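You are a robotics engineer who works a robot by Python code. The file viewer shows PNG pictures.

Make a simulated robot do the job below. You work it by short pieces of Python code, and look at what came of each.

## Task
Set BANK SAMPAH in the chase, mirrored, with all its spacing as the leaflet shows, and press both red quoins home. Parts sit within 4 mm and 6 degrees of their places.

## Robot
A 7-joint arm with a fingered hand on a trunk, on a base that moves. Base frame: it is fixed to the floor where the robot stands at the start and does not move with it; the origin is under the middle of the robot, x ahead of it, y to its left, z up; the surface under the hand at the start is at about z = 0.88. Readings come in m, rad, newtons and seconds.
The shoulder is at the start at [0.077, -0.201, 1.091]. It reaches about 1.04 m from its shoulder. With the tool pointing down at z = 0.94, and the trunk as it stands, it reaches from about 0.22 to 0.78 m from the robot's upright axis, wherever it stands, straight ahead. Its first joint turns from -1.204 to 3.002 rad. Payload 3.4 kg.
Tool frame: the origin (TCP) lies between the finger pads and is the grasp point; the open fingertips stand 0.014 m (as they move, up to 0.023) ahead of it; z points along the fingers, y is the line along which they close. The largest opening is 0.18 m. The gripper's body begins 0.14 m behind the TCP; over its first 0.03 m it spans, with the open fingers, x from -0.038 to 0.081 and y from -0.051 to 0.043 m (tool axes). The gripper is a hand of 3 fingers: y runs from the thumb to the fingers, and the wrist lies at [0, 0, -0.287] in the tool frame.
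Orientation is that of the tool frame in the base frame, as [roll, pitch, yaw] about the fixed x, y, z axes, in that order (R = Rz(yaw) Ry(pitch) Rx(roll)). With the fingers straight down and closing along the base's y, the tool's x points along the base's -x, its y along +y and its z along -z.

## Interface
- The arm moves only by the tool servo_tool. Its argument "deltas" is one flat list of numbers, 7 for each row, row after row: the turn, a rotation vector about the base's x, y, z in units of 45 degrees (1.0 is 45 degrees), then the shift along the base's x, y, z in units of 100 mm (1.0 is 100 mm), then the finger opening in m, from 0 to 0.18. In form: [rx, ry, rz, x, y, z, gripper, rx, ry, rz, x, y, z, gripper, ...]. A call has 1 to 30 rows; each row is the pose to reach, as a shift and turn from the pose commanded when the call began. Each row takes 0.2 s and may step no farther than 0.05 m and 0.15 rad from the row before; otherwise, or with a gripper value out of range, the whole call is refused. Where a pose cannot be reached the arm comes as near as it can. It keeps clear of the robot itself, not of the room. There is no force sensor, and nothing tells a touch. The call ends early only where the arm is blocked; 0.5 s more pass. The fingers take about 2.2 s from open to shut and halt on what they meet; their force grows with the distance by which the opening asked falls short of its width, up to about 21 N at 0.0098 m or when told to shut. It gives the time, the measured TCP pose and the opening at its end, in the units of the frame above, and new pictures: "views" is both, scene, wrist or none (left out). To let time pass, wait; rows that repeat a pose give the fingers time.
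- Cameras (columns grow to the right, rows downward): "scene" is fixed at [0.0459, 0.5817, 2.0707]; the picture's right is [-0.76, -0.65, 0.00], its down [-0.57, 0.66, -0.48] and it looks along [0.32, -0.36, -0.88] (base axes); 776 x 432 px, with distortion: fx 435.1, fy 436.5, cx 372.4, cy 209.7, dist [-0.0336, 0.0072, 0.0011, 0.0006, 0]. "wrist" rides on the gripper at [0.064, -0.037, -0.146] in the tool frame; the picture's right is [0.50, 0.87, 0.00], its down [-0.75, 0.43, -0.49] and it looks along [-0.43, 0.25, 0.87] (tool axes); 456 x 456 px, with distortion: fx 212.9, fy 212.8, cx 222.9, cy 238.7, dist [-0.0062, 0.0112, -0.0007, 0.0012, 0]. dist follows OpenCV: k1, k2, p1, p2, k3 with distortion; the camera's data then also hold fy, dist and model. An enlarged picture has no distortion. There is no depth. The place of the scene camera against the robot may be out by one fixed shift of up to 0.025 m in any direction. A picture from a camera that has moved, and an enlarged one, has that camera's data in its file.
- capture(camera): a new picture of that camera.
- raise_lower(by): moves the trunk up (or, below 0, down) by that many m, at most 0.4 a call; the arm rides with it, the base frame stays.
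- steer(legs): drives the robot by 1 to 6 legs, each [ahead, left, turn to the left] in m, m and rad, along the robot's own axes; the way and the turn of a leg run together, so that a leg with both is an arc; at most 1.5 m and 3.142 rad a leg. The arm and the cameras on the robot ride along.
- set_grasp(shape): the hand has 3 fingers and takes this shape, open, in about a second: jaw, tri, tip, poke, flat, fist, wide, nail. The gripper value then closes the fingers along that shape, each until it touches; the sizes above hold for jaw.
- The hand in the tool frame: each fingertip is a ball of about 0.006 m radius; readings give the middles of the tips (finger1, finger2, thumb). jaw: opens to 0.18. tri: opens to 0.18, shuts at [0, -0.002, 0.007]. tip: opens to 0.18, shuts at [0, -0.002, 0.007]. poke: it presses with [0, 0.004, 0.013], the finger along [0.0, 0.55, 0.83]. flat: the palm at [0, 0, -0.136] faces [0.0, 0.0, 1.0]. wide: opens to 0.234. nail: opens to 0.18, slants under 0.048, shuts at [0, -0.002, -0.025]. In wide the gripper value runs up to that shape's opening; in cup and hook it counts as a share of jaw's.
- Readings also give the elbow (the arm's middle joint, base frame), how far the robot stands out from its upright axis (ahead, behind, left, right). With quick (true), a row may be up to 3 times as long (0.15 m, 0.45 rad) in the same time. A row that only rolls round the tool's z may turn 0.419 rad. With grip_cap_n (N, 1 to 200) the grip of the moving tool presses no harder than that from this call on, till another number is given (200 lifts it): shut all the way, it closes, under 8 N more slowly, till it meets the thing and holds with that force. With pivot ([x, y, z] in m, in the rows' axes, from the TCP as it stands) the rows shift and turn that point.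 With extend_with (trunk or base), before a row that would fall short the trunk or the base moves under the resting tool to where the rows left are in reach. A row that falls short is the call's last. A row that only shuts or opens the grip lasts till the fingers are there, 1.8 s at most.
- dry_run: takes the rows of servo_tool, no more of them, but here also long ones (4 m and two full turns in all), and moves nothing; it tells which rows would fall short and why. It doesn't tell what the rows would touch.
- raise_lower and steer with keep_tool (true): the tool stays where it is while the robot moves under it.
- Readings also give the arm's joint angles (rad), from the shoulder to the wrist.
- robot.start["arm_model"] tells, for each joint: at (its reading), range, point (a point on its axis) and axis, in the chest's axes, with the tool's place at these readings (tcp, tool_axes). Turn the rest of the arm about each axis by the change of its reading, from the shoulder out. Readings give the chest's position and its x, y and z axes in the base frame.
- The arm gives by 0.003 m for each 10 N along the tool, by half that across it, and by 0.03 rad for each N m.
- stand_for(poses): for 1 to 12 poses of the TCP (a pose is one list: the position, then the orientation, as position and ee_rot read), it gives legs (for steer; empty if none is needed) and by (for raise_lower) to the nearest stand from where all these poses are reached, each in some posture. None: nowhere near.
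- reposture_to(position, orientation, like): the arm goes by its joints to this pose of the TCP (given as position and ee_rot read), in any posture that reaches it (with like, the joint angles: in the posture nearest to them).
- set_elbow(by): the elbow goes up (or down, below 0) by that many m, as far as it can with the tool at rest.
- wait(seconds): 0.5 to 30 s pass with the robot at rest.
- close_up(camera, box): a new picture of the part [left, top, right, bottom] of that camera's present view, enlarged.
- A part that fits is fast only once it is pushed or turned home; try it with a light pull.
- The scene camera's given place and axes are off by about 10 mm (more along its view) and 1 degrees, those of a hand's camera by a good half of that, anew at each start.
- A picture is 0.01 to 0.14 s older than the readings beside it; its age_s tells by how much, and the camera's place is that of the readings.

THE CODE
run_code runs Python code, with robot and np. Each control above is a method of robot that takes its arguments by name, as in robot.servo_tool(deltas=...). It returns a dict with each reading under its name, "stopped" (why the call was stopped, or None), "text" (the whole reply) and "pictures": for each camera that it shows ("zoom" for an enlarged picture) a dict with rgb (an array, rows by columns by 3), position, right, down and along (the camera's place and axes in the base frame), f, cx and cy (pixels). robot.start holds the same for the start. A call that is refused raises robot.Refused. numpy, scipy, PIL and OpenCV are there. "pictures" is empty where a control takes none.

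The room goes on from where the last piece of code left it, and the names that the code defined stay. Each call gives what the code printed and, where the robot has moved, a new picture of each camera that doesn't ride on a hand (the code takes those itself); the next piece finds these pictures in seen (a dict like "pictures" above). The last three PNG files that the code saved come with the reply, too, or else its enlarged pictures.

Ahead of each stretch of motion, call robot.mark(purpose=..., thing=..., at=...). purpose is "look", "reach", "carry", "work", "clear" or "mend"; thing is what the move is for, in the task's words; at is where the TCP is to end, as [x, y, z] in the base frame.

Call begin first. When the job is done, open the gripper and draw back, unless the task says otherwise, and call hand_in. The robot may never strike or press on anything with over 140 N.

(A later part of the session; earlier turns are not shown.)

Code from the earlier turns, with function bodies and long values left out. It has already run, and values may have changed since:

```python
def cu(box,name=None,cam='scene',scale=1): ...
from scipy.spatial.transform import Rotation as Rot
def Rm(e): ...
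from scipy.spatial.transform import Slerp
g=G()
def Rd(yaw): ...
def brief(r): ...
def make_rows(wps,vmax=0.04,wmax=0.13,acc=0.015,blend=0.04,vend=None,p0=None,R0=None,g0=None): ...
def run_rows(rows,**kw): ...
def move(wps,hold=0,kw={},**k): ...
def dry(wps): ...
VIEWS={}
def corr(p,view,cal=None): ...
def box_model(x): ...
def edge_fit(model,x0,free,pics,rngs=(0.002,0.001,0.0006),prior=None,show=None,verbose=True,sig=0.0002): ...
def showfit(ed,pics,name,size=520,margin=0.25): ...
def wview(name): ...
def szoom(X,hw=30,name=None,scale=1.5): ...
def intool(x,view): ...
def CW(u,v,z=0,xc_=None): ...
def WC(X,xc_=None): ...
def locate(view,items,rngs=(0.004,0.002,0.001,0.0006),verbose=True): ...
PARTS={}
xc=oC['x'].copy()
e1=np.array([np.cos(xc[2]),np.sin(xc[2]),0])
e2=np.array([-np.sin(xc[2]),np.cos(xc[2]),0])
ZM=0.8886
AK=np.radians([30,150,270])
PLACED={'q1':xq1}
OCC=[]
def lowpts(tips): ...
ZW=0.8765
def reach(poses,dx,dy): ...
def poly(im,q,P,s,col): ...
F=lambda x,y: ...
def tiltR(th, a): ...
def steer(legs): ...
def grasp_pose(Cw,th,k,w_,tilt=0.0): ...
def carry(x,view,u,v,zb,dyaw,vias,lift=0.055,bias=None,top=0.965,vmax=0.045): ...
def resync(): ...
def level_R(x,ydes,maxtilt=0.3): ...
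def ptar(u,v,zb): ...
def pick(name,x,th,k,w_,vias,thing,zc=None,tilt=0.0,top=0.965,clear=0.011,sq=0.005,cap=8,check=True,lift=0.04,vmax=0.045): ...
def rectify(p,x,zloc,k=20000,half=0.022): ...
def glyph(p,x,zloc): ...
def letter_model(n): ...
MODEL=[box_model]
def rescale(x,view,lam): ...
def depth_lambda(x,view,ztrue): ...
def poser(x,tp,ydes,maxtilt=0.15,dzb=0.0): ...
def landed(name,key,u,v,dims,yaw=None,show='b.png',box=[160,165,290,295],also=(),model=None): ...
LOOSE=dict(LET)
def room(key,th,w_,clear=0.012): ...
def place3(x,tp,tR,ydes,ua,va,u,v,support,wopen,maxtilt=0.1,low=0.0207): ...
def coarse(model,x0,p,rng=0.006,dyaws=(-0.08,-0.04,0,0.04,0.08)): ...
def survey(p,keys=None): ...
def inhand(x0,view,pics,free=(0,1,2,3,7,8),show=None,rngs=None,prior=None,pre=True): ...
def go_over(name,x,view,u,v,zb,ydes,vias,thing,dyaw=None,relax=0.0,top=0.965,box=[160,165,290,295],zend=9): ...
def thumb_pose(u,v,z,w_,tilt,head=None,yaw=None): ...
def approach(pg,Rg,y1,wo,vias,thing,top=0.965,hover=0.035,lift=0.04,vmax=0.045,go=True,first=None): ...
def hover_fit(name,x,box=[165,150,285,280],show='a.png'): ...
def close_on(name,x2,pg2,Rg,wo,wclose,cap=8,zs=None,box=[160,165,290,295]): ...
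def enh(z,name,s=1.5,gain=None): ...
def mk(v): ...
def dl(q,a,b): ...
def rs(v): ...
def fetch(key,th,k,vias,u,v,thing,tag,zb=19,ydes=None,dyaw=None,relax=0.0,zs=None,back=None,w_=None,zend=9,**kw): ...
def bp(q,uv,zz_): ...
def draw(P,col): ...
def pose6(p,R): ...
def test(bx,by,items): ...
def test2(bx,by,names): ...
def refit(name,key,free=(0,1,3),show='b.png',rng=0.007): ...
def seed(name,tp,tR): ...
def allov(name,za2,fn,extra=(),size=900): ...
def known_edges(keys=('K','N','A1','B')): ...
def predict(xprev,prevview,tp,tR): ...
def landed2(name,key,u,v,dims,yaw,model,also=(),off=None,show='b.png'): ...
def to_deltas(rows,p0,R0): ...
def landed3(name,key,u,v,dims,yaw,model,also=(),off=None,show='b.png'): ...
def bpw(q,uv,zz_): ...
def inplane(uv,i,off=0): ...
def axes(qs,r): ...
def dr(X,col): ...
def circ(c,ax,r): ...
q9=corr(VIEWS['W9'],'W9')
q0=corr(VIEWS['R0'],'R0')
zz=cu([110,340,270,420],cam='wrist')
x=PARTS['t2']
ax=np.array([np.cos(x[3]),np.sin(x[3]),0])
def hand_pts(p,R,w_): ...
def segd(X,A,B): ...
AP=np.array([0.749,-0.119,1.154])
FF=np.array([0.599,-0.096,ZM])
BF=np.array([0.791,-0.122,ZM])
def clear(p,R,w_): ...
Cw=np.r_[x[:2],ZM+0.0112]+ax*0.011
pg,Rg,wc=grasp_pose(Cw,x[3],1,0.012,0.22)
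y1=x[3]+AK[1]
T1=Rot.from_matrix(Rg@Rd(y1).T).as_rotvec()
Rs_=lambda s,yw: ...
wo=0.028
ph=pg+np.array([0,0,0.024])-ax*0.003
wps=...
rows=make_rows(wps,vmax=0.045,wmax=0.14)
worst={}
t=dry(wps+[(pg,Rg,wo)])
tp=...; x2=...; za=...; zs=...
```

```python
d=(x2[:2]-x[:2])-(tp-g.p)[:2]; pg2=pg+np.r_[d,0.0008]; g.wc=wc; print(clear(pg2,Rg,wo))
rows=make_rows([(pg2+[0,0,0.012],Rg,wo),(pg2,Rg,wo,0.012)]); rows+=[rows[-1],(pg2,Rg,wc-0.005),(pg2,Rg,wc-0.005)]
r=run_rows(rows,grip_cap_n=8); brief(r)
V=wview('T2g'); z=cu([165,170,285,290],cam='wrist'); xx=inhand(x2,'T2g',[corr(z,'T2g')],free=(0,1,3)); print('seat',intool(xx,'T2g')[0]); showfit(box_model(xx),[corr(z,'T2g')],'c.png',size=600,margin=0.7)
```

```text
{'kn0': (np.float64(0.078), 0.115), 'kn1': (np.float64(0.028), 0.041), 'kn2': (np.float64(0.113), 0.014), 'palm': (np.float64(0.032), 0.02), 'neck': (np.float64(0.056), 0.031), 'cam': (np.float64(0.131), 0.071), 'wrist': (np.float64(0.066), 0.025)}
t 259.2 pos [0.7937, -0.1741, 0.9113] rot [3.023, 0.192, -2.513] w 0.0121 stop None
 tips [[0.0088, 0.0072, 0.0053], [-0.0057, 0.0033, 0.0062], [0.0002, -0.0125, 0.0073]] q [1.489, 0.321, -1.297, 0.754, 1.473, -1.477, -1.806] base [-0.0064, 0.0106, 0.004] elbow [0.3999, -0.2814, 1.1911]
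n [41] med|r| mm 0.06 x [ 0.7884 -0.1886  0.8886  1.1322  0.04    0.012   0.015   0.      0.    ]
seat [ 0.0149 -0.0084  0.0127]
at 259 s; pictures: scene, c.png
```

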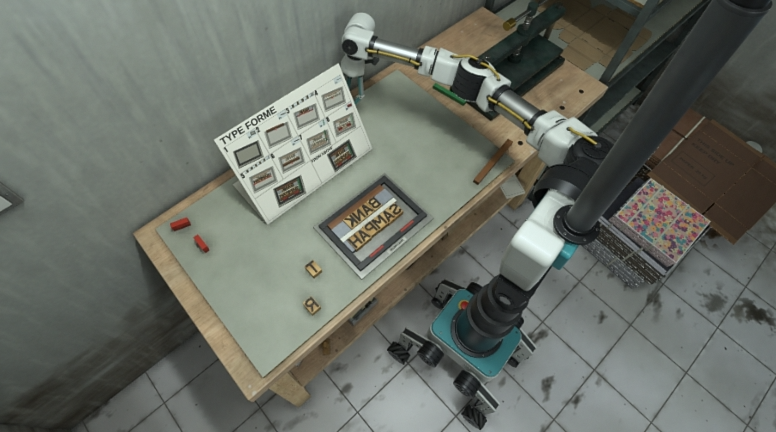

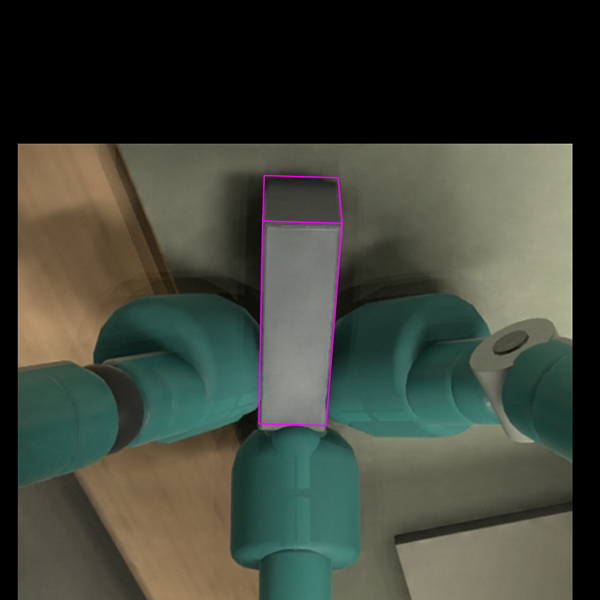

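```python
sh=np.array([-0.085,-0.085,0]); p0=g.p.copy()
wps=[(p0+[-0.002,-0.004,0.004],None,None,0.008),(p0+sh*0.5+[0.005,-0.005,0.005],None,None,0.03),(p0+sh+[0.002,0.002,0.004],None,None,0.03),(p0+sh+[0,0,-0.0002],None,None,0.008)]
rows=make_rows(wps); print(len(rows),min(min(min(v) for v in clear(*r_).values()) for r_ in rows))
robot.mark(purpose='carry',thing='thin spacer',at=list(map(float,p0+sh)))
r=run_rows(rows+[rows[-1],(rows[-1][0],g.R,0.032),(rows[-1][0],g.R,0.032)]); brief(r)
x0=xx[:7].copy(); x0[:2]+=sh[:2]
x2,tp,tR=hover_fit('T2s',x0,box=[165,160,285,290]); print(x2)
zs=szoom(np.r_[x2[:2],0.9],hw=22,name='b.png')
```

```text
7 0.022
t 263.1 pos [0.7091, -0.2585, 0.9122] rot [3.023, 0.194, -2.513] w 0.0334 stop None
 tips [[0.0191, 0.0109, 0.007], [-0.0194, 0.0109, 0.0066], [-0.0004, -0.0221, 0.0064]] q [1.41, 0.73, -1.281, 1.337, 1.51, -1.492, -1.634] base [-0.0064, 0.0106, 0.004] elbow [0.3303, -0.4268, 1.1717]
n [67] med|r| mm 0.08 x [ 0.7014 -0.2725  0.8886  1.1389  0.04    0.012   0.015   0.      0.    ]
fit-known [-0.002   0.0011  0.      0.0067] tp-cmd [-0.0007 -0.0005  0.0013]
[ 0.7014 -0.2725  0.8886  1.1389  0.04    0.012   0.015 ]
at 263 s; pictures: scene, a.png, b.png
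```

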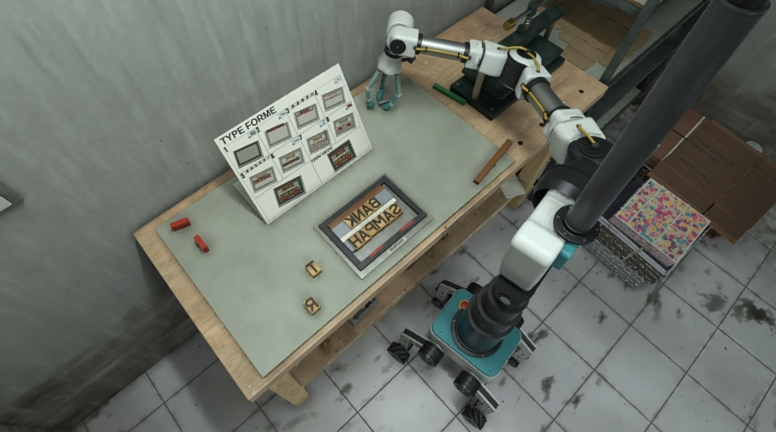

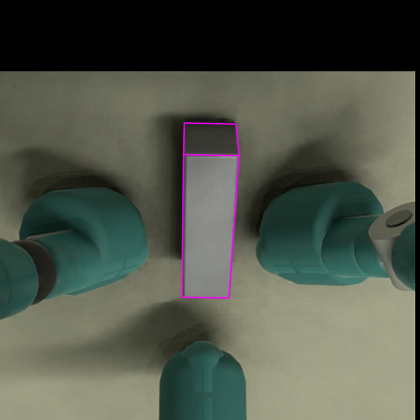

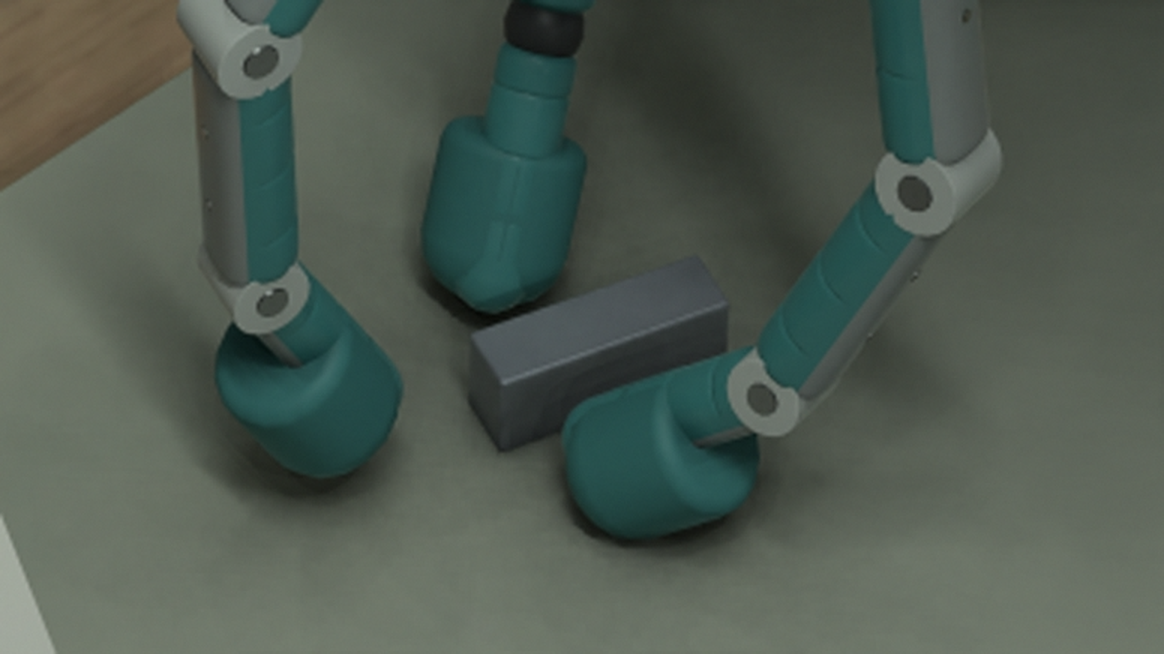

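```python
xs=edge_fit(box_model,x2,[0,1,3],[corr(zs,'S')],rngs=(0.002,0.001,0.0006)); 
xr=x2.copy(); xr[:2]-=(tp-g.p)[:2]; print(xs[:4],xr[:4])
th=xr[3]-np.pi/2; pg,Rg,wc=grasp_pose([xr[0],xr[1],ZM+0.0095],th,2,0.04); wo=2*((0.04+2*0.009)/np.sqrt(3)-0.006); print(pg,wo,clear(pg,Rg,wo))
Rm_=Slerp([0,1],Rot.from_matrix(np.array([g.R,Rg])))(0.25).as_matrix()
wps=[(g.p+[0,0,0.022],Rm_,0.045,0.015),(pg+[0,0,0.022],Rg,wo,0.015)]
print(dry(wps+[(pg,Rg,wo)]).split('\n')[0])
robot.mark(purpose='reach',thing='thin spacer',at=list(map(float,pg)))
r=move(wps,hold=1,wmax=0.14); g.yaw=th+AK[2]; brief(r)
x2,tp,tR=hover_fit('T2w',xr); d=(x2[:2]-xr[:2])-(tp-g.p)[:2]; print('offset',d,x2[3]-xr[3])
```

```text
n [59] med|r| mm 0.10 x [ 0.702  -0.2727  0.8886  1.1463  0.04    0.012   0.015 ]
[ 0.702  -0.2727  0.8886  1.1463] [ 0.7021 -0.272   0.8886  1.1389]
[ 0.7148 -0.2778  0.9091] 0.05497263122599659 {'kn0': (np.float64(0.203), 0.169), 'kn1': (np.float64(0.098), 0.133), 'kn2': (np.float64(0.176), 0.049), 'palm': (np.float64(0.114), 0.076), 'neck': (np.float64(0.117), 0.083), 'cam': (np.float64(0.215), 0.091), 'wrist': (np.float64(0.113), 0.073)}
every row is in reach
t 264.7 pos [0.7145, -0.2772, 0.9309] rot [3.131, 0.002, -2.008] w 0.0544 stop None
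 tips [[0.0289, 0.0165, 0.007], [-0.0291, 0.0172, 0.0069], [-0.0002, -0.0325, 0.0068]] q [1.51, 0.6, -1.386, 1.183, 1.445, -1.655, -2.133] base [-0.0064, 0.0106, 0.004] elbow [0.3567, -0.385, 1.1995]
n [80] med|r| mm 0.28 x [ 0.6993 -0.2748  0.8886  1.1437  0.04    0.012   0.015   0.      0.    ]
fit-known [-0.0028 -0.0028  0.      0.0049] tp-cmd [-0.0012 -0.0014  0.0005]
offset [-0.0016 -0.0014] 0.004864170595922479
at 265 s; pictures: scene, a.png
```

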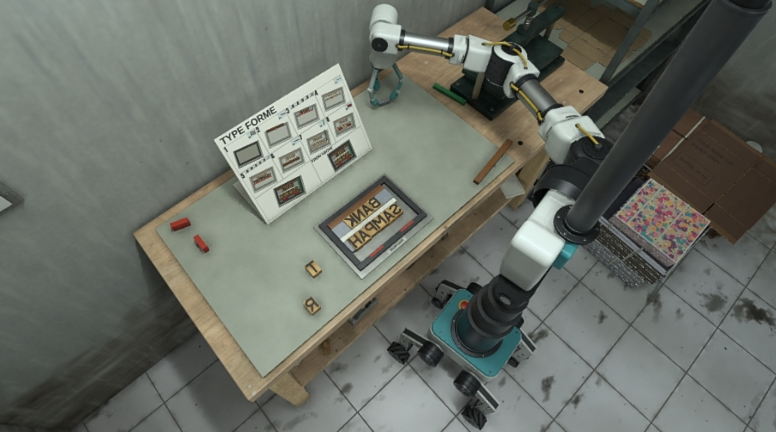

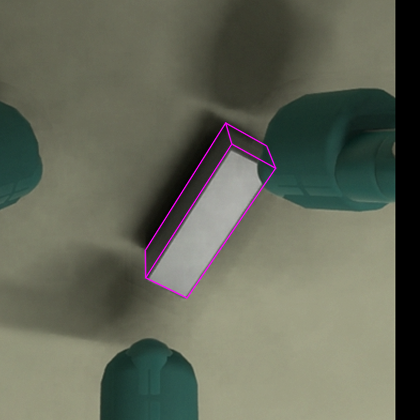

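```python
pg2=pg+np.r_[d*0.8,0.0003]; g.wc=wc
rows=make_rows([(pg2+[0,0,0.010],Rg,wo),(pg2,Rg,wo,0.012)]); rows+=[rows[-1],(pg2,Rg,wc-0.005),(pg2,Rg,wc-0.005)]
r=run_rows(rows,grip_cap_n=8); brief(r)
V=wview('T2g2'); z=cu([165,170,285,290],cam='wrist'); xx=inhand(x2,'T2g2',[corr(z,'T2g2')],free=(0,1,3,7)); print('seat',intool(xx,'T2g2')[0]); showfit(box_model(xx),[corr(z,'T2g2')],'c.png',size=600,margin=0.7)
zs=szoom(np.r_[x2[:2],0.9],hw=22,name='b.png')
```

```text
t 267.2 pos [0.7128, -0.2789, 0.9096] rot [3.131, 0.002, -2.006] w 0.0406 stop None
 tips [[0.025, 0.015, 0.0081], [-0.0249, 0.0155, 0.0077], [-0.0002, -0.0253, 0.0074]] q [1.478, 0.604, -1.389, 1.185, 1.429, -1.627, -2.136] base [-0.0063, 0.0106, 0.004] elbow [0.3584, -0.3849, 1.1891]
n [54] med|r| mm 0.02 x [ 0.7006 -0.2717  0.8886  1.1407  0.04    0.012   0.015  -0.0423  0.    ]
seat [-0.0017  0.0136  0.0149]
at 267 s; pictures: scene, c.png, b.png
```

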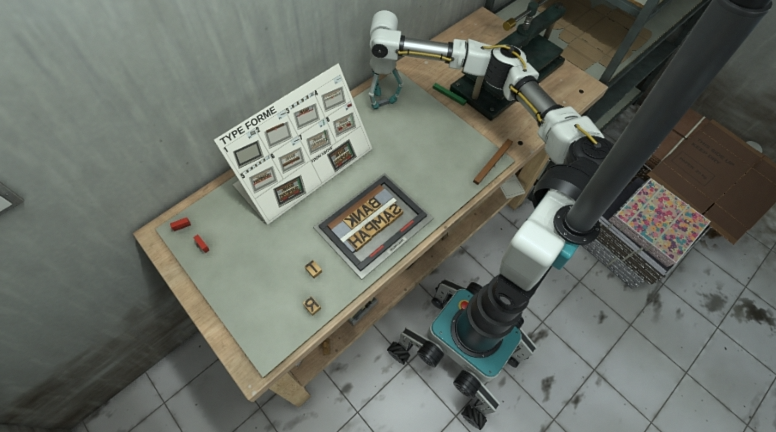

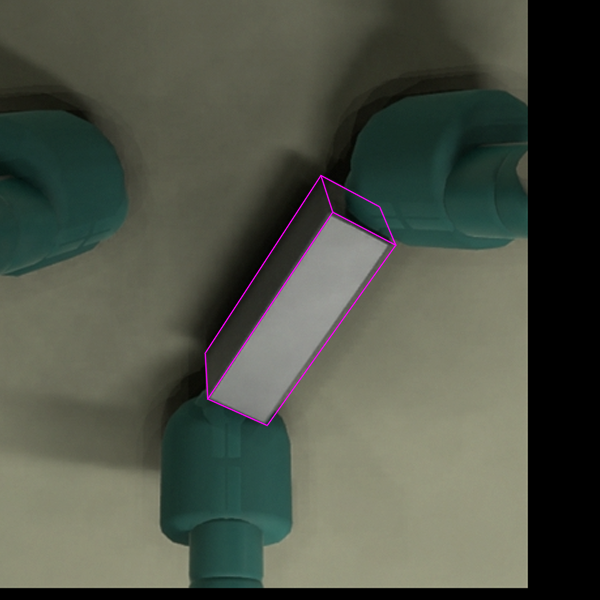

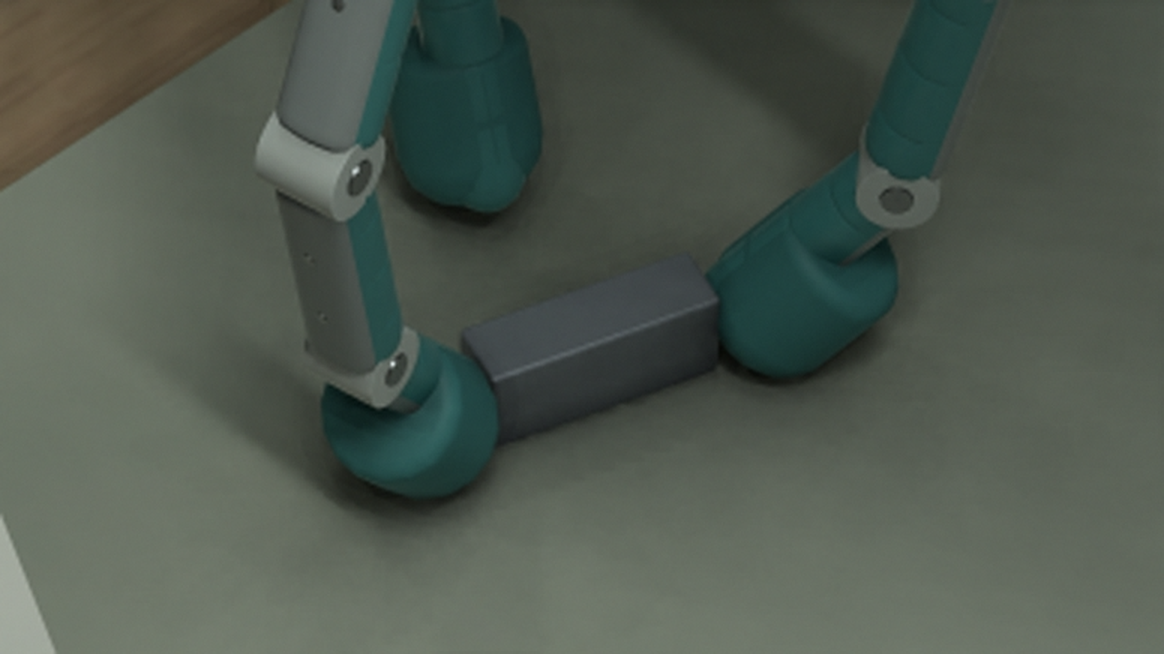

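```python
g.xx=xx; g.lam=1.0; g.off=np.array([0.0,0.0,0.0]); g.known=('N','A1','B','M','A2')
xh,tp,tR=go_over('T2h',xx,'T2g2',209,97.5,27,xc[2],[(0.56,-0.20)],'thin spacer',top=0.968,zend=15)
zs=szoom(CW(200,95,25),hw=24,name='b.png')
```

```text
t 271.2 pos [0.388, 0.0052, 0.9472] rot [3.132, 0.0, 2.999] w 0.0397 stop None
 tips [[0.0242, 0.013, 0.0071], [-0.024, 0.0129, 0.0075], [-0.0002, -0.0253, 0.0074]] q [1.477, 0.529, -1.412, 2.353, 1.541, -1.716, 0.382] base [-0.0064, 0.0106, 0.004] elbow [0.3694, -0.3583, 1.1829]
T2h n 1101 med 0.45 [ 0.0002 -0.0008 -0.0003 -0.0003  0.0003 -0.0033] tcp [0.3866 0.0039 0.9459] -cmd [-0.0008 -0.0009  0.0003] [ 0.0059 -0.0021 -0.0009]
n [68] med|r| mm 0.08 x [ 0.3904  0.0162  0.9224 -0.1404  0.04    0.012   0.015  -0.0171 -0.022 ]
held at [210.9214  97.8244  26.038 ] yaw err -0.005743402669483144 seat [-0.0021  0.0126  0.0161] was [-0.0017  0.0136  0.0149]
[[216.9, 117.7, 25.7], [204.9, 117.6, 25.5], [217.2, 77.7, 26.6], [205.2, 77.6, 26.4]]
rescaled [210.9214  97.8244  26.038 ]
at 271 s; pictures: scene, a.png, b.png
```

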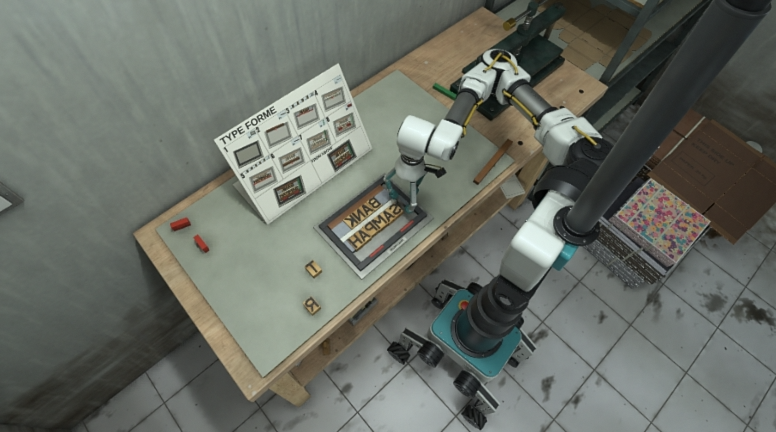

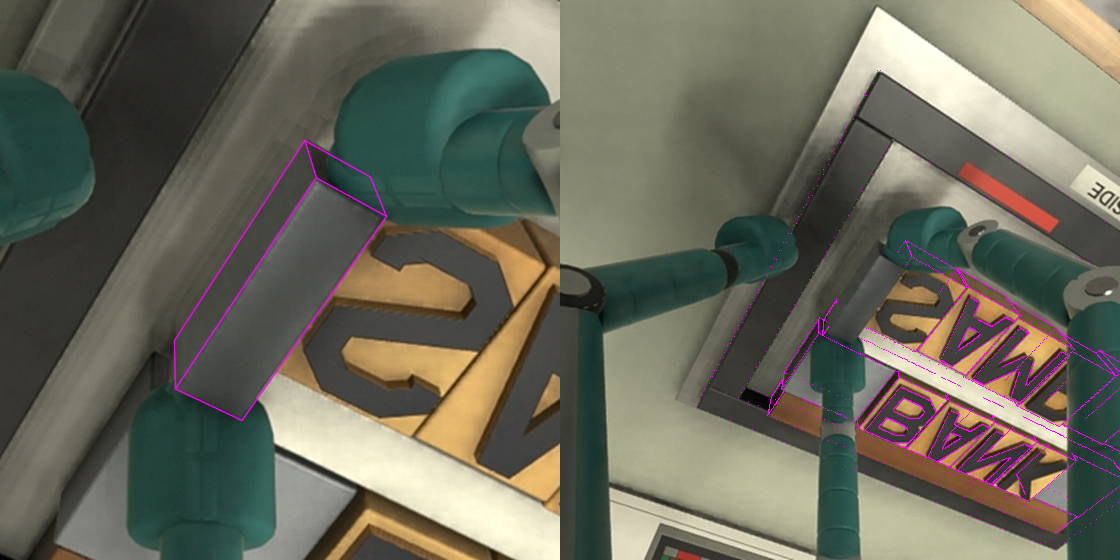

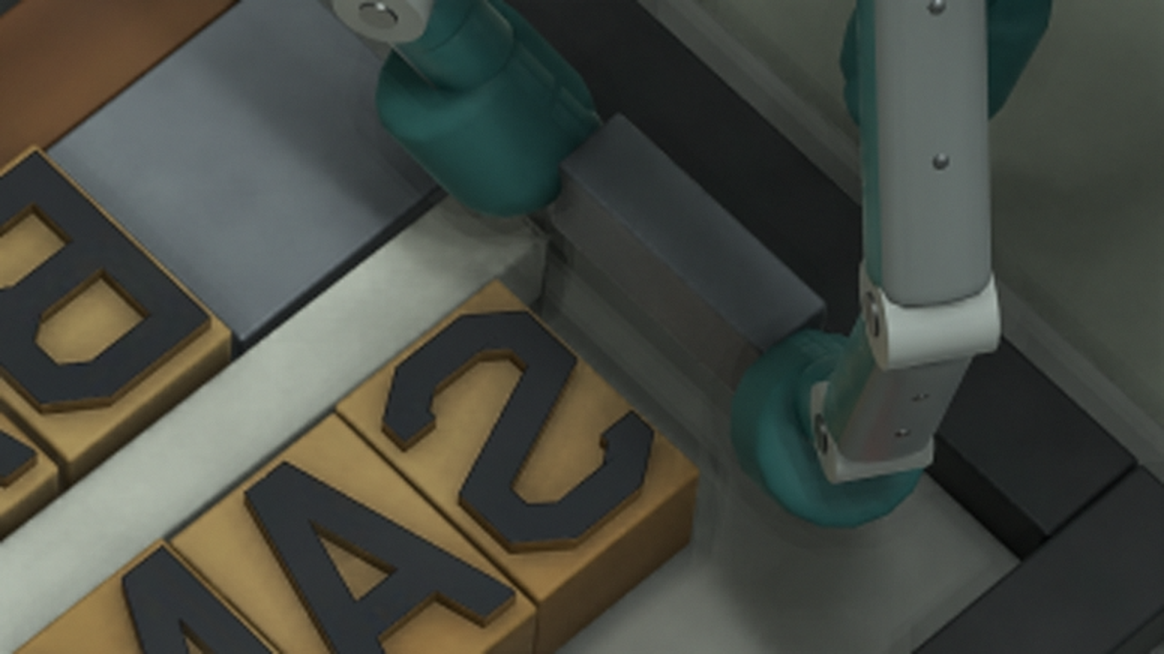

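```python
zb_=cu([165,170,285,290],cam='wrist')
xm=edge_fit(box_model,xh,(0,1,2,3,7,8),[corr(zb_,'T2h'),corr(zs,'S')],rngs=(0.0015,0.001,0.0006),prior=[.01,.01,.003,.1,.1,.1]); print(WC(xm[:3]),xm[3]-xc[2],xm[7:])
showfit(box_model(xm),[corr(zb_,'T2h'),corr(zs,'S')],'c.png',size=500,margin=0.4)
rows=place3(xm,tp,tR,xc[2],208,97,206.3,96.8,15,0.062)
for r_ in rows: print(np.round(WC(r_[0]),1),r_[2])
```

```text
n [69, 22] med|r| mm 0.04 x [ 0.391   0.0166  0.921  -0.1379  0.04    0.012   0.015  -0.0191 -0.0036]
[210.5142  97.3193  24.687 ] -0.003308868116823127 [-0.0191 -0.0036]
release height 11.2
[220.5  98.9  45.7] 0.0390029761113937
[220.5  98.9  39.6] 0.0390029761113937
[220.2  98.8  36. ] 0.0390029761113937
[219.3  98.7  35.5] 0.0390029761113937
[218.8  98.7  35.5] 0.0390029761113937
[218.8  98.7  35.5] 0.0390029761113937
[218.8  98.7  35.5] 0.062
[218.8  98.7  35.5] 0.062
at 271 s; pictures: c.png
```

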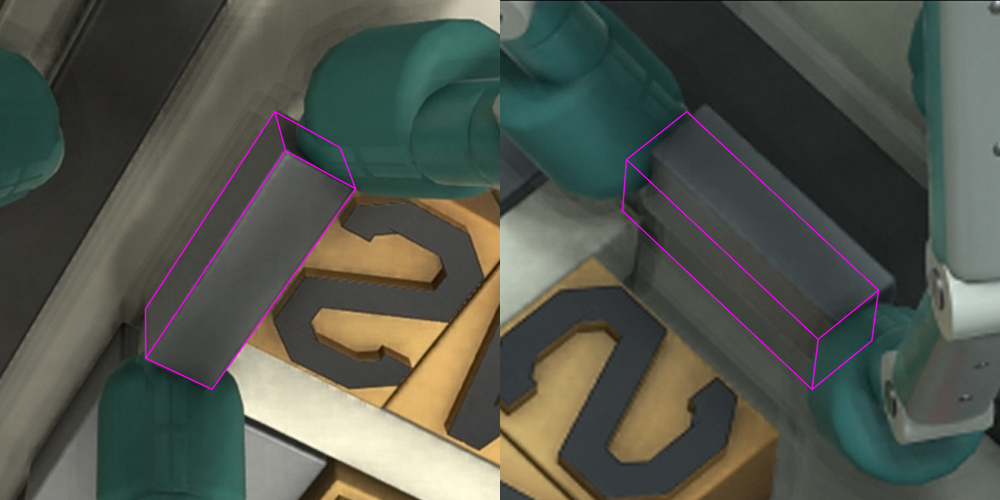

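```python
lam=(0.146+0.0133)/(0.146+0.0161); x0=rescale(xh,'T2h',lam); print(WC(x0[:3]))
xm=edge_fit(box_model,x0,(0,1,2,3,7,8),[corr(zb_,'T2h'),corr(zs,'S')],rngs=(0.001,0.0006),prior=[.01,.01,.001,.1,.1,.1]); print(WC(xm[:3]),xm[3]-xc[2],xm[7:],intool(xm,'T2h')[0])
showfit(box_model(xm),[corr(zb_,'T2h'),corr(zs,'S')],'c.png',size=600,margin=0.4)
```

```text
[211.8289  98.9945  28.8343]
n [66, 61] med|r| mm 0.13 x [ 0.3894  0.0155  0.925  -0.1374  0.04    0.012   0.015   0.0114  0.0027]
[211.7431  98.7866  28.6373] -0.0027507382660055812 [0.0114 0.0027] [-0.0011  0.0118  0.0135]
at 271 s; pictures: c.png
```

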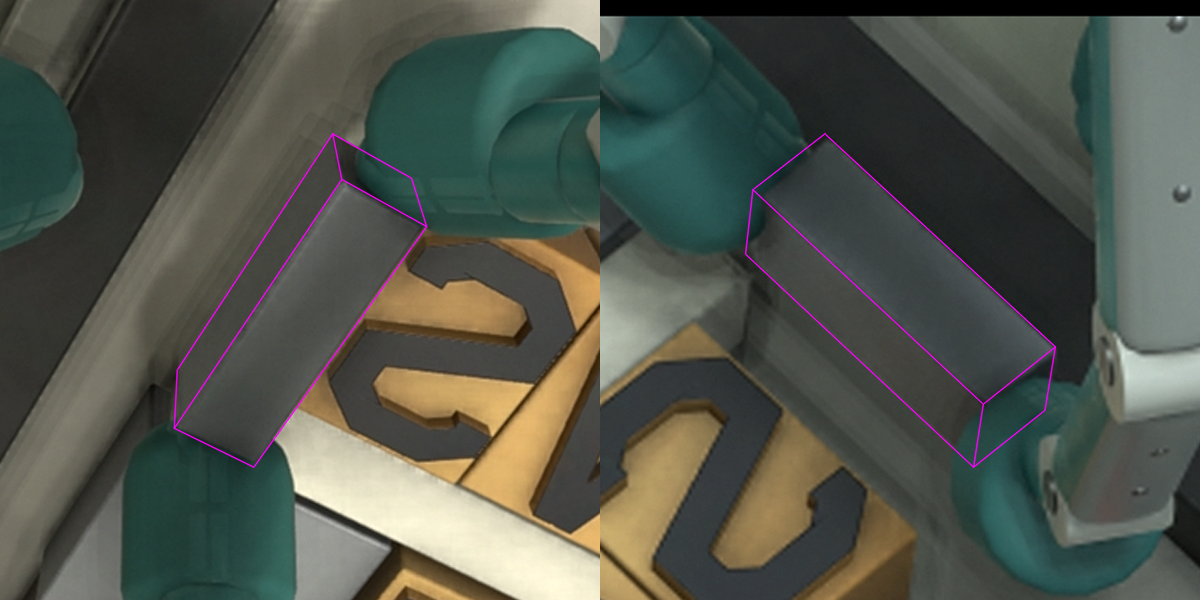

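```python
rows=place3(xm,tp,tR,xc[2],208.5,97.2,206.2,96.8,15,0.062)
robot.mark(purpose='carry',thing='thin spacer',at=list(map(float,rows[-1][0])))
r=run_rows(rows,grip_cap_n=3); brief(r)
g.off=tp-VIEWS['T2h']['cmd'][0]
tp,tR=landed3('T2p','t2',205,96.5,[0.04,0.012,0.015],xc[2],None)
zs=szoom(CW(200,95,15),hw=24,name='c.png')
```

```text
release height 14.8
t 274.0 pos [0.3895, 0.0113, 0.9324] rot [-3.135, -0.001, 3.001] w 0.0613 stop None
 tips [[0.0321, 0.0178, 0.0073], [-0.0313, 0.0191, 0.0072], [0.0002, -0.0374, 0.0078]] q [1.459, 0.504, -1.438, 2.33, 1.508, -1.714, 0.382] base [-0.0064, 0.0106, 0.004] elbow [0.3724, -0.3506, 1.1759]
T2p n 1093 med 0.43 [ 0.0002 -0.0005  0.0011  0.0009  0.0009 -0.0008] tcp [0.3891 0.0097 0.9327] -cmd [-0.001  -0.0004  0.0008] [ 0.0066  0.0017 -0.0042]
n [77] med|r| mm 0.07 x [ 0.391   0.0231  0.8964 -0.1238  0.04    0.012   0.015 ]
t2 at [204.04  98.15   0.  ] yaw err 0.011 []
at 274 s; pictures: scene, b.png, a.png, c.png
```

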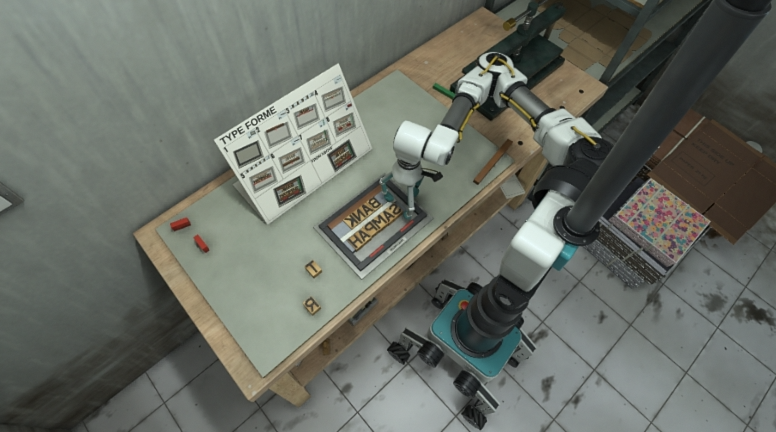

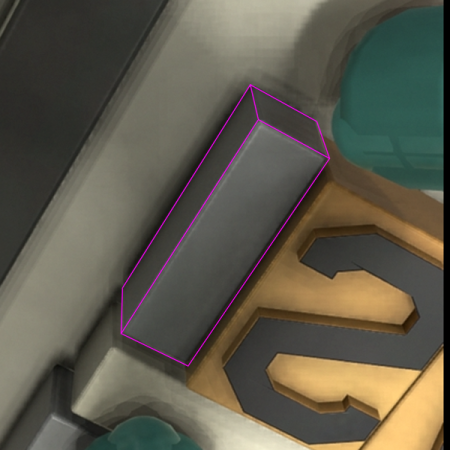

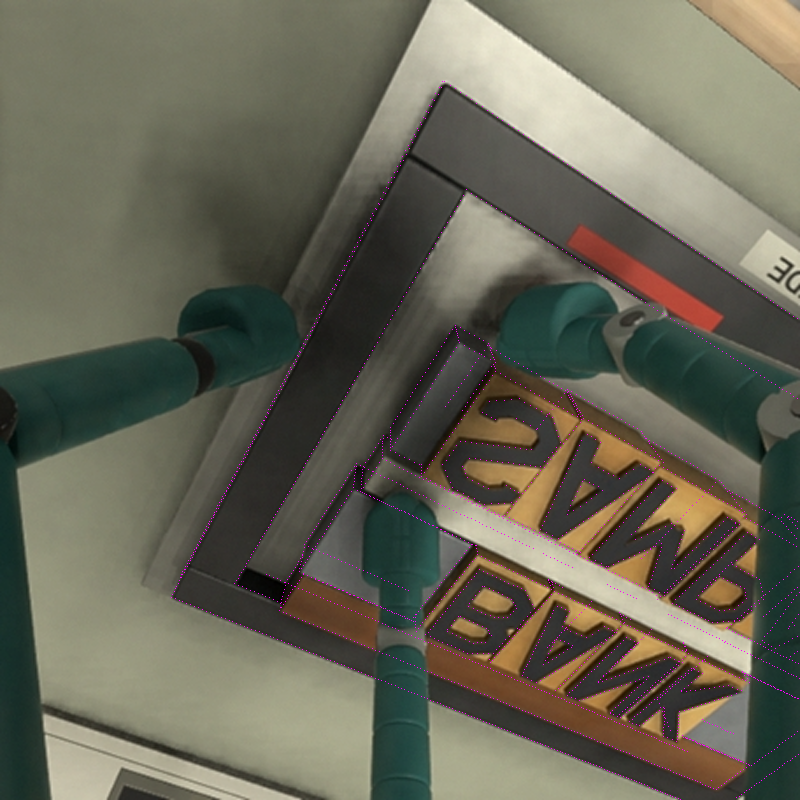

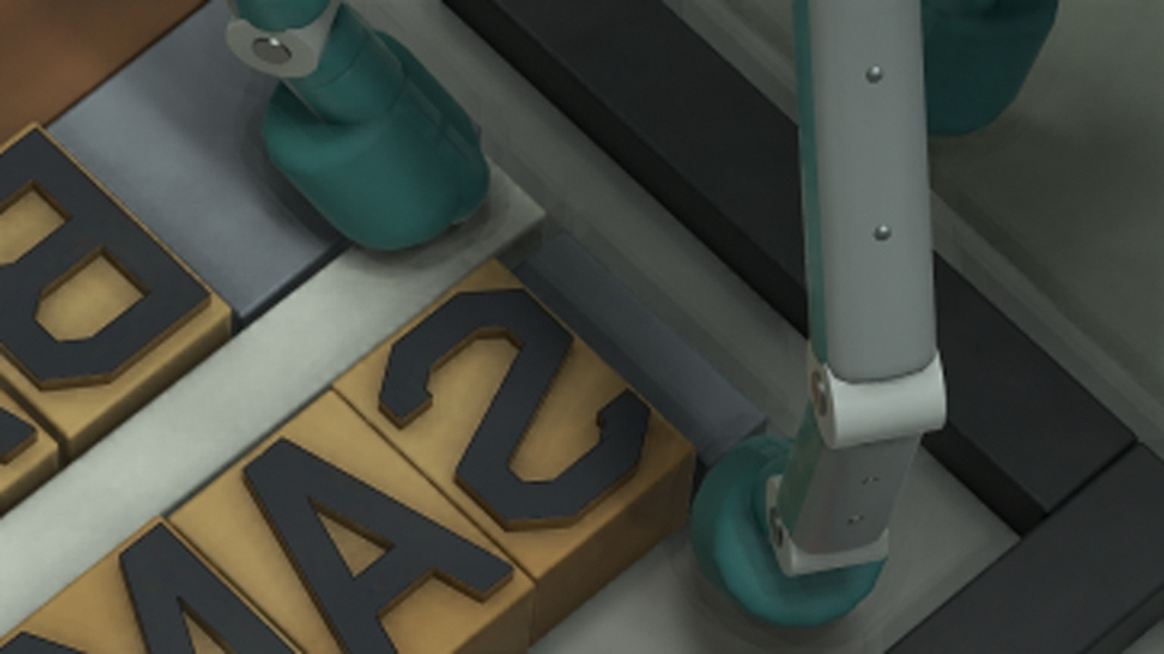

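```python
print(np.round([WC(tp+tR@l) for l in lowpts(g.last['fingertips'])],1))
zq=szoom(CW(200,35,15),hw=22,name='a.png'); OCC[:]=[b for kk,b in PLACED.items() if kk!='q2']
for k_ in ('q2','bar1','reg'): print(k_,WC(PLACED[k_][:3]),PLACED[k_][3]-xc[2],PLACED[k_][4:])
OCC[:]=[]
zb_=cu([170,260,270,340],cam='wrist'); allov('T2p',zb_,'b.png',size=1000)
# the leaflet's finished forme
zl=cu([326,136,358,176]); enh(zl,'c.png',1.6)
```

```text
[[192.4 142.8  17.4]
 [191.4  54.3  17.5]
 [269.5  98.6  17.3]]
q2 [190.6  40.2   0. ] 1.5707963267948966 [0.045 0.04  0.015]
bar1 [106.5  10.1   0. ] 1.5707963267948966 [0.21   0.0198 0.015 ]
reg [105.5  67.2   0. ] -1.5707963267948968 [0.21  0.014 0.015]
at 274 s; pictures: a.png, b.png, c.png
```

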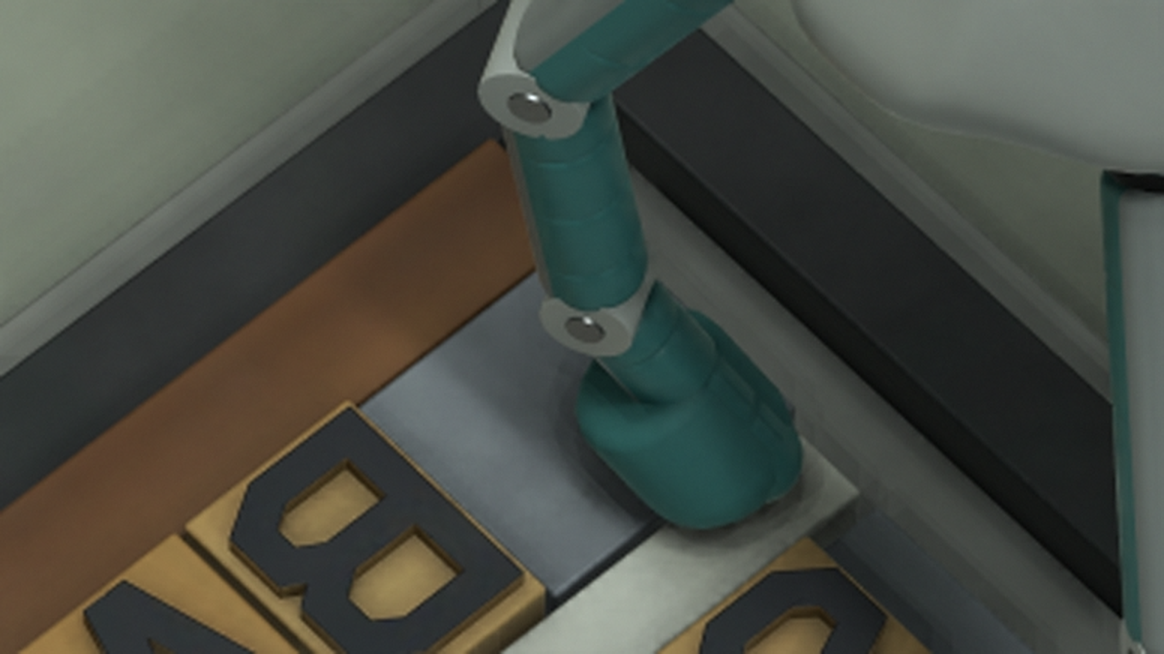

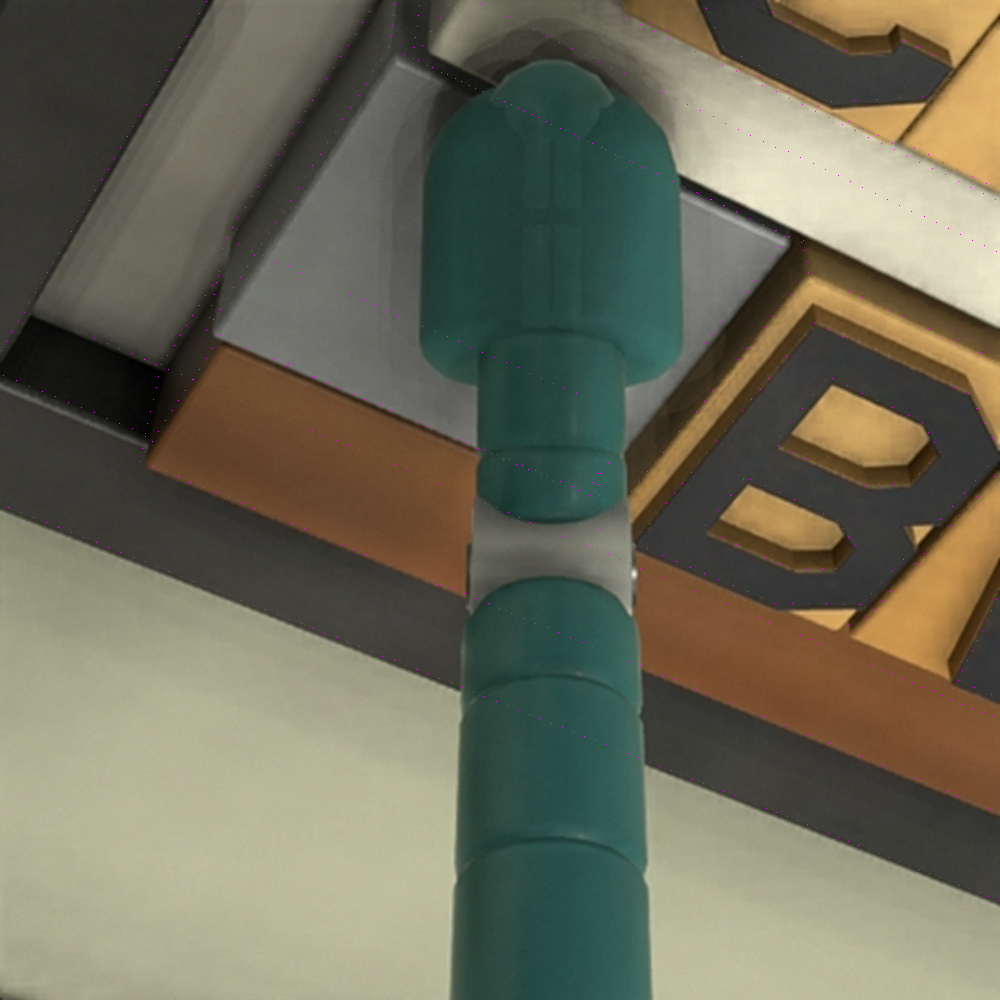

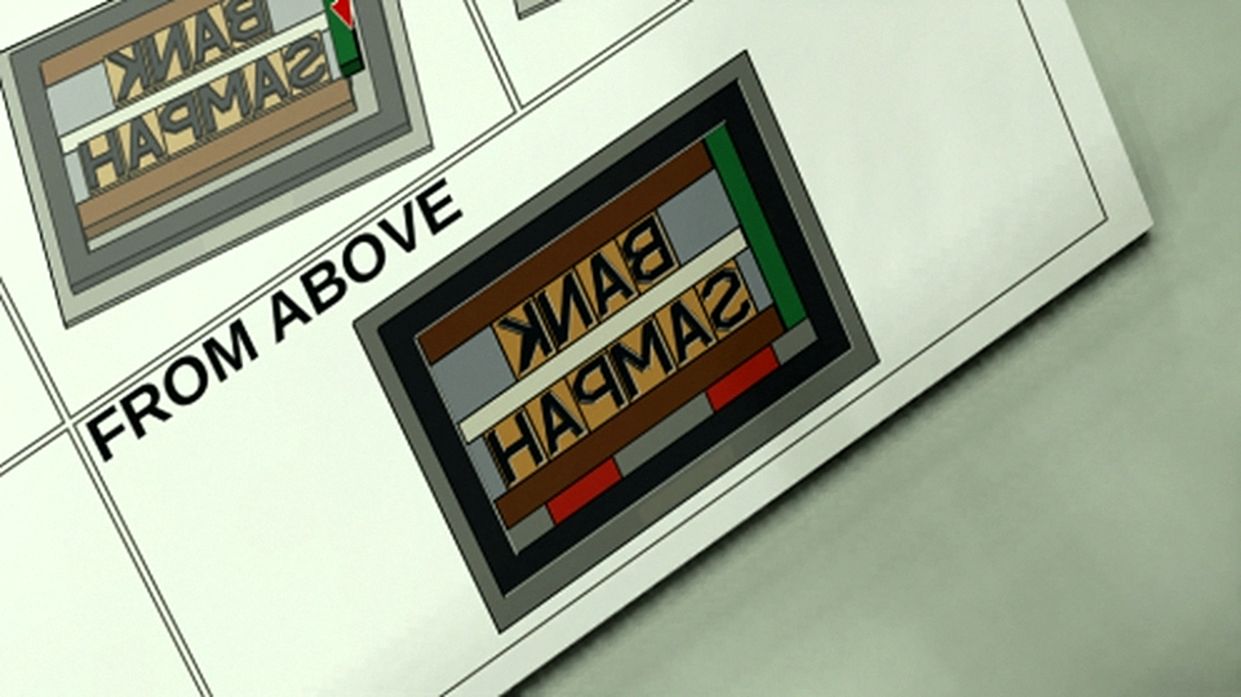

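```python
p0=g.p.copy(); pa=p0+e1*0.004; pb=pa+[0,0,-0.0033]; pc=pb+e2*0.0036
robot.mark(purpose='work',thing='right quad of row 1',at=list(map(float,pc)))
r=run_rows([(pa+[0,0,-0.0005],g.R,g.grip),(pb,g.R,g.grip),(pb,g.R,g.grip),((pb+pc)/2,g.R,g.grip),(pc,g.R,g.grip),(pc,g.R,g.grip)]); brief(r)
V=wview('Q2d'); za=cu([0,0,456,400],cam='wrist'); za2=cu([90,90,360,360],cam='wrist'); seed('Q2d',g.p+(tp-p0),tR)
OCC[:]=list(PLACED.values()); ed=known_edges(('N','K','M','A2')); tp,tR=locate('Q2d',[(za,ed),(za2,ed)],rngs=(0.002,0.001,0.0006)); OCC[:]=[]
zb_=cu([170,260,270,340],cam='wrist'); allov('Q2d',zb_,'b.png',size=1000); zq=szoom(CW(200,35,15),hw=22,name='a.png')
```

```text
t 275.7 pos [0.3928, 0.0126, 0.9293] rot [-3.137, 0.003, 3.003] w 0.0617 stop None
 tips [[0.0325, 0.0189, 0.0066], [-0.0315, 0.0167, 0.0074], [0.0002, -0.0374, 0.0078]] q [1.456, 0.499, -1.443, 2.318, 1.496, -1.712, 0.375] base [-0.0064, 0.0106, 0.004] elbow [0.3763, -0.3481, 1.1747]
Q2d n 945 med 0.36 [-0.0015 -0.0001  0.0002  0.0012  0.0024 -0.0018] tcp [0.3934 0.0117 0.9302] -cmd [-0.0011 -0.0014  0.0016] [ 0.0087 -0.001  -0.0045]
at 276 s; pictures: scene, b.png, a.png
```

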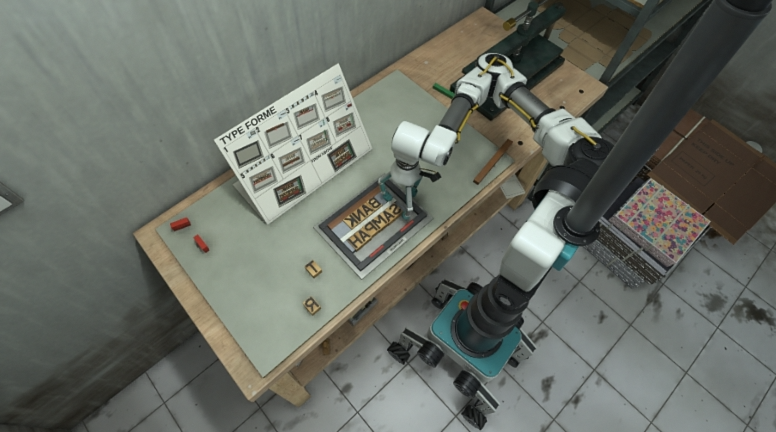

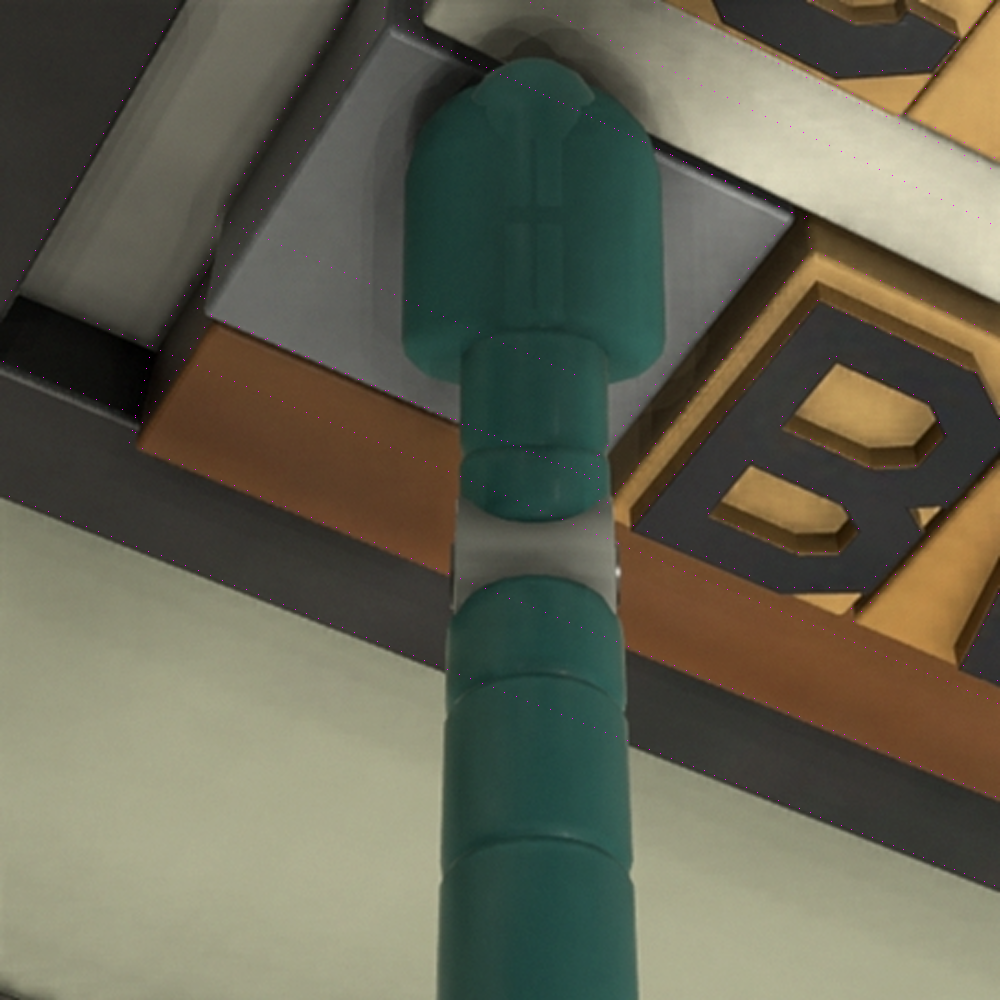

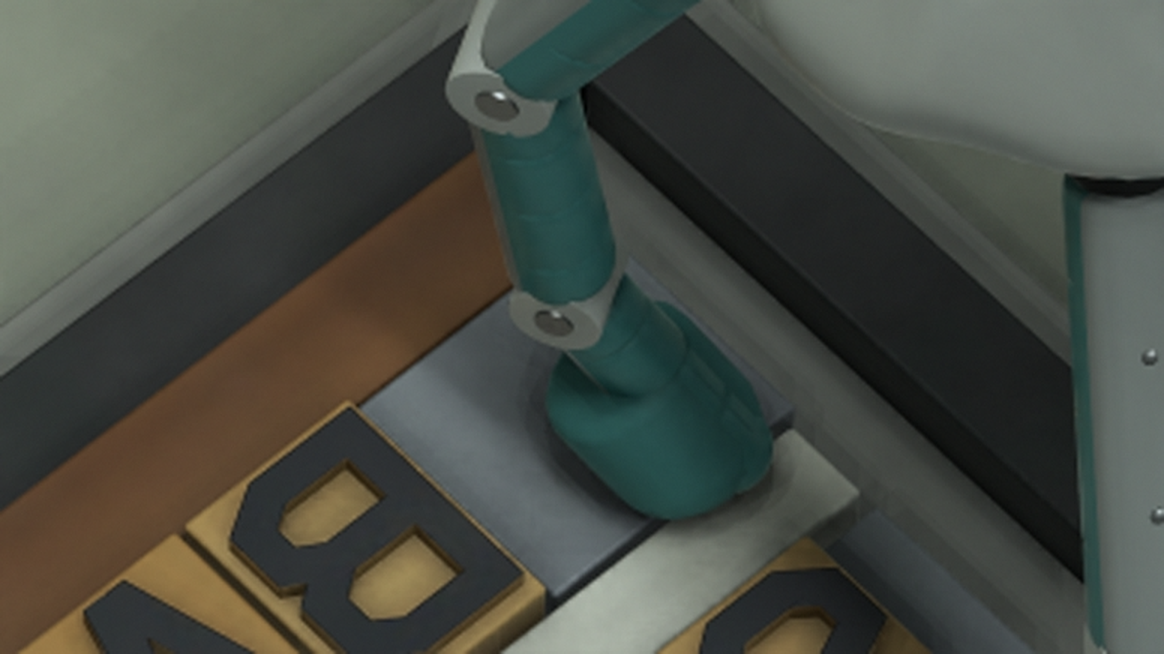

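```python
p1=g.p.copy(); pc=p1+e2*0.0042
r=run_rows([((p1+pc)/2,g.R,g.grip),(pc,g.R,g.grip),(pc,g.R,g.grip)]); brief(r)
def relook(name,tp0,tR0,keys=('N','K','M','A2')):
    V=wview(name); za=cu([0,0,456,400],cam='wrist'); za2=cu([90,90,360,360],cam='wrist'); seed(name,tp0,tR0)
    OCC[:]=list(PLACED.values()); ed=known_edges(keys); out=locate(name,[(za,ed),(za2,ed)],rngs=(0.003,0.002,0.001,0.0006)); OCC[:]=[]; return out
tp,tR=relook('Q2e',tp+(pc-p1),tR)
zb_=cu([170,260,270,340],cam='wrist'); allov('Q2e',zb_,'b.png',size=1000); zq=szoom(CW(200,35,15),hw=22,name='a.png')
```

```text
t 276.9 pos [0.3951, 0.0182, 0.93] rot [-3.137, 0.003, 3.003] w 0.0629 stop None
 tips [[0.0325, 0.0189, 0.0066], [-0.0326, 0.0192, 0.0066], [0.0002, -0.0374, 0.0078]] q [1.457, 0.483, -1.443, 2.307, 1.496, -1.712, 0.379] base [-0.0064, 0.0106, 0.004] elbow [0.3794, -0.3445, 1.1724]
Q2e n 904 med 0.37 [-0.0001 -0.0003  0.0009  0.0001  0.0016 -0.0011] tcp [0.3941 0.0172 0.9305] -cmd [-0.0011 -0.0001  0.0019] [ 0.0085 -0.0014 -0.0048]
at 277 s; pictures: scene, b.png, a.png
```

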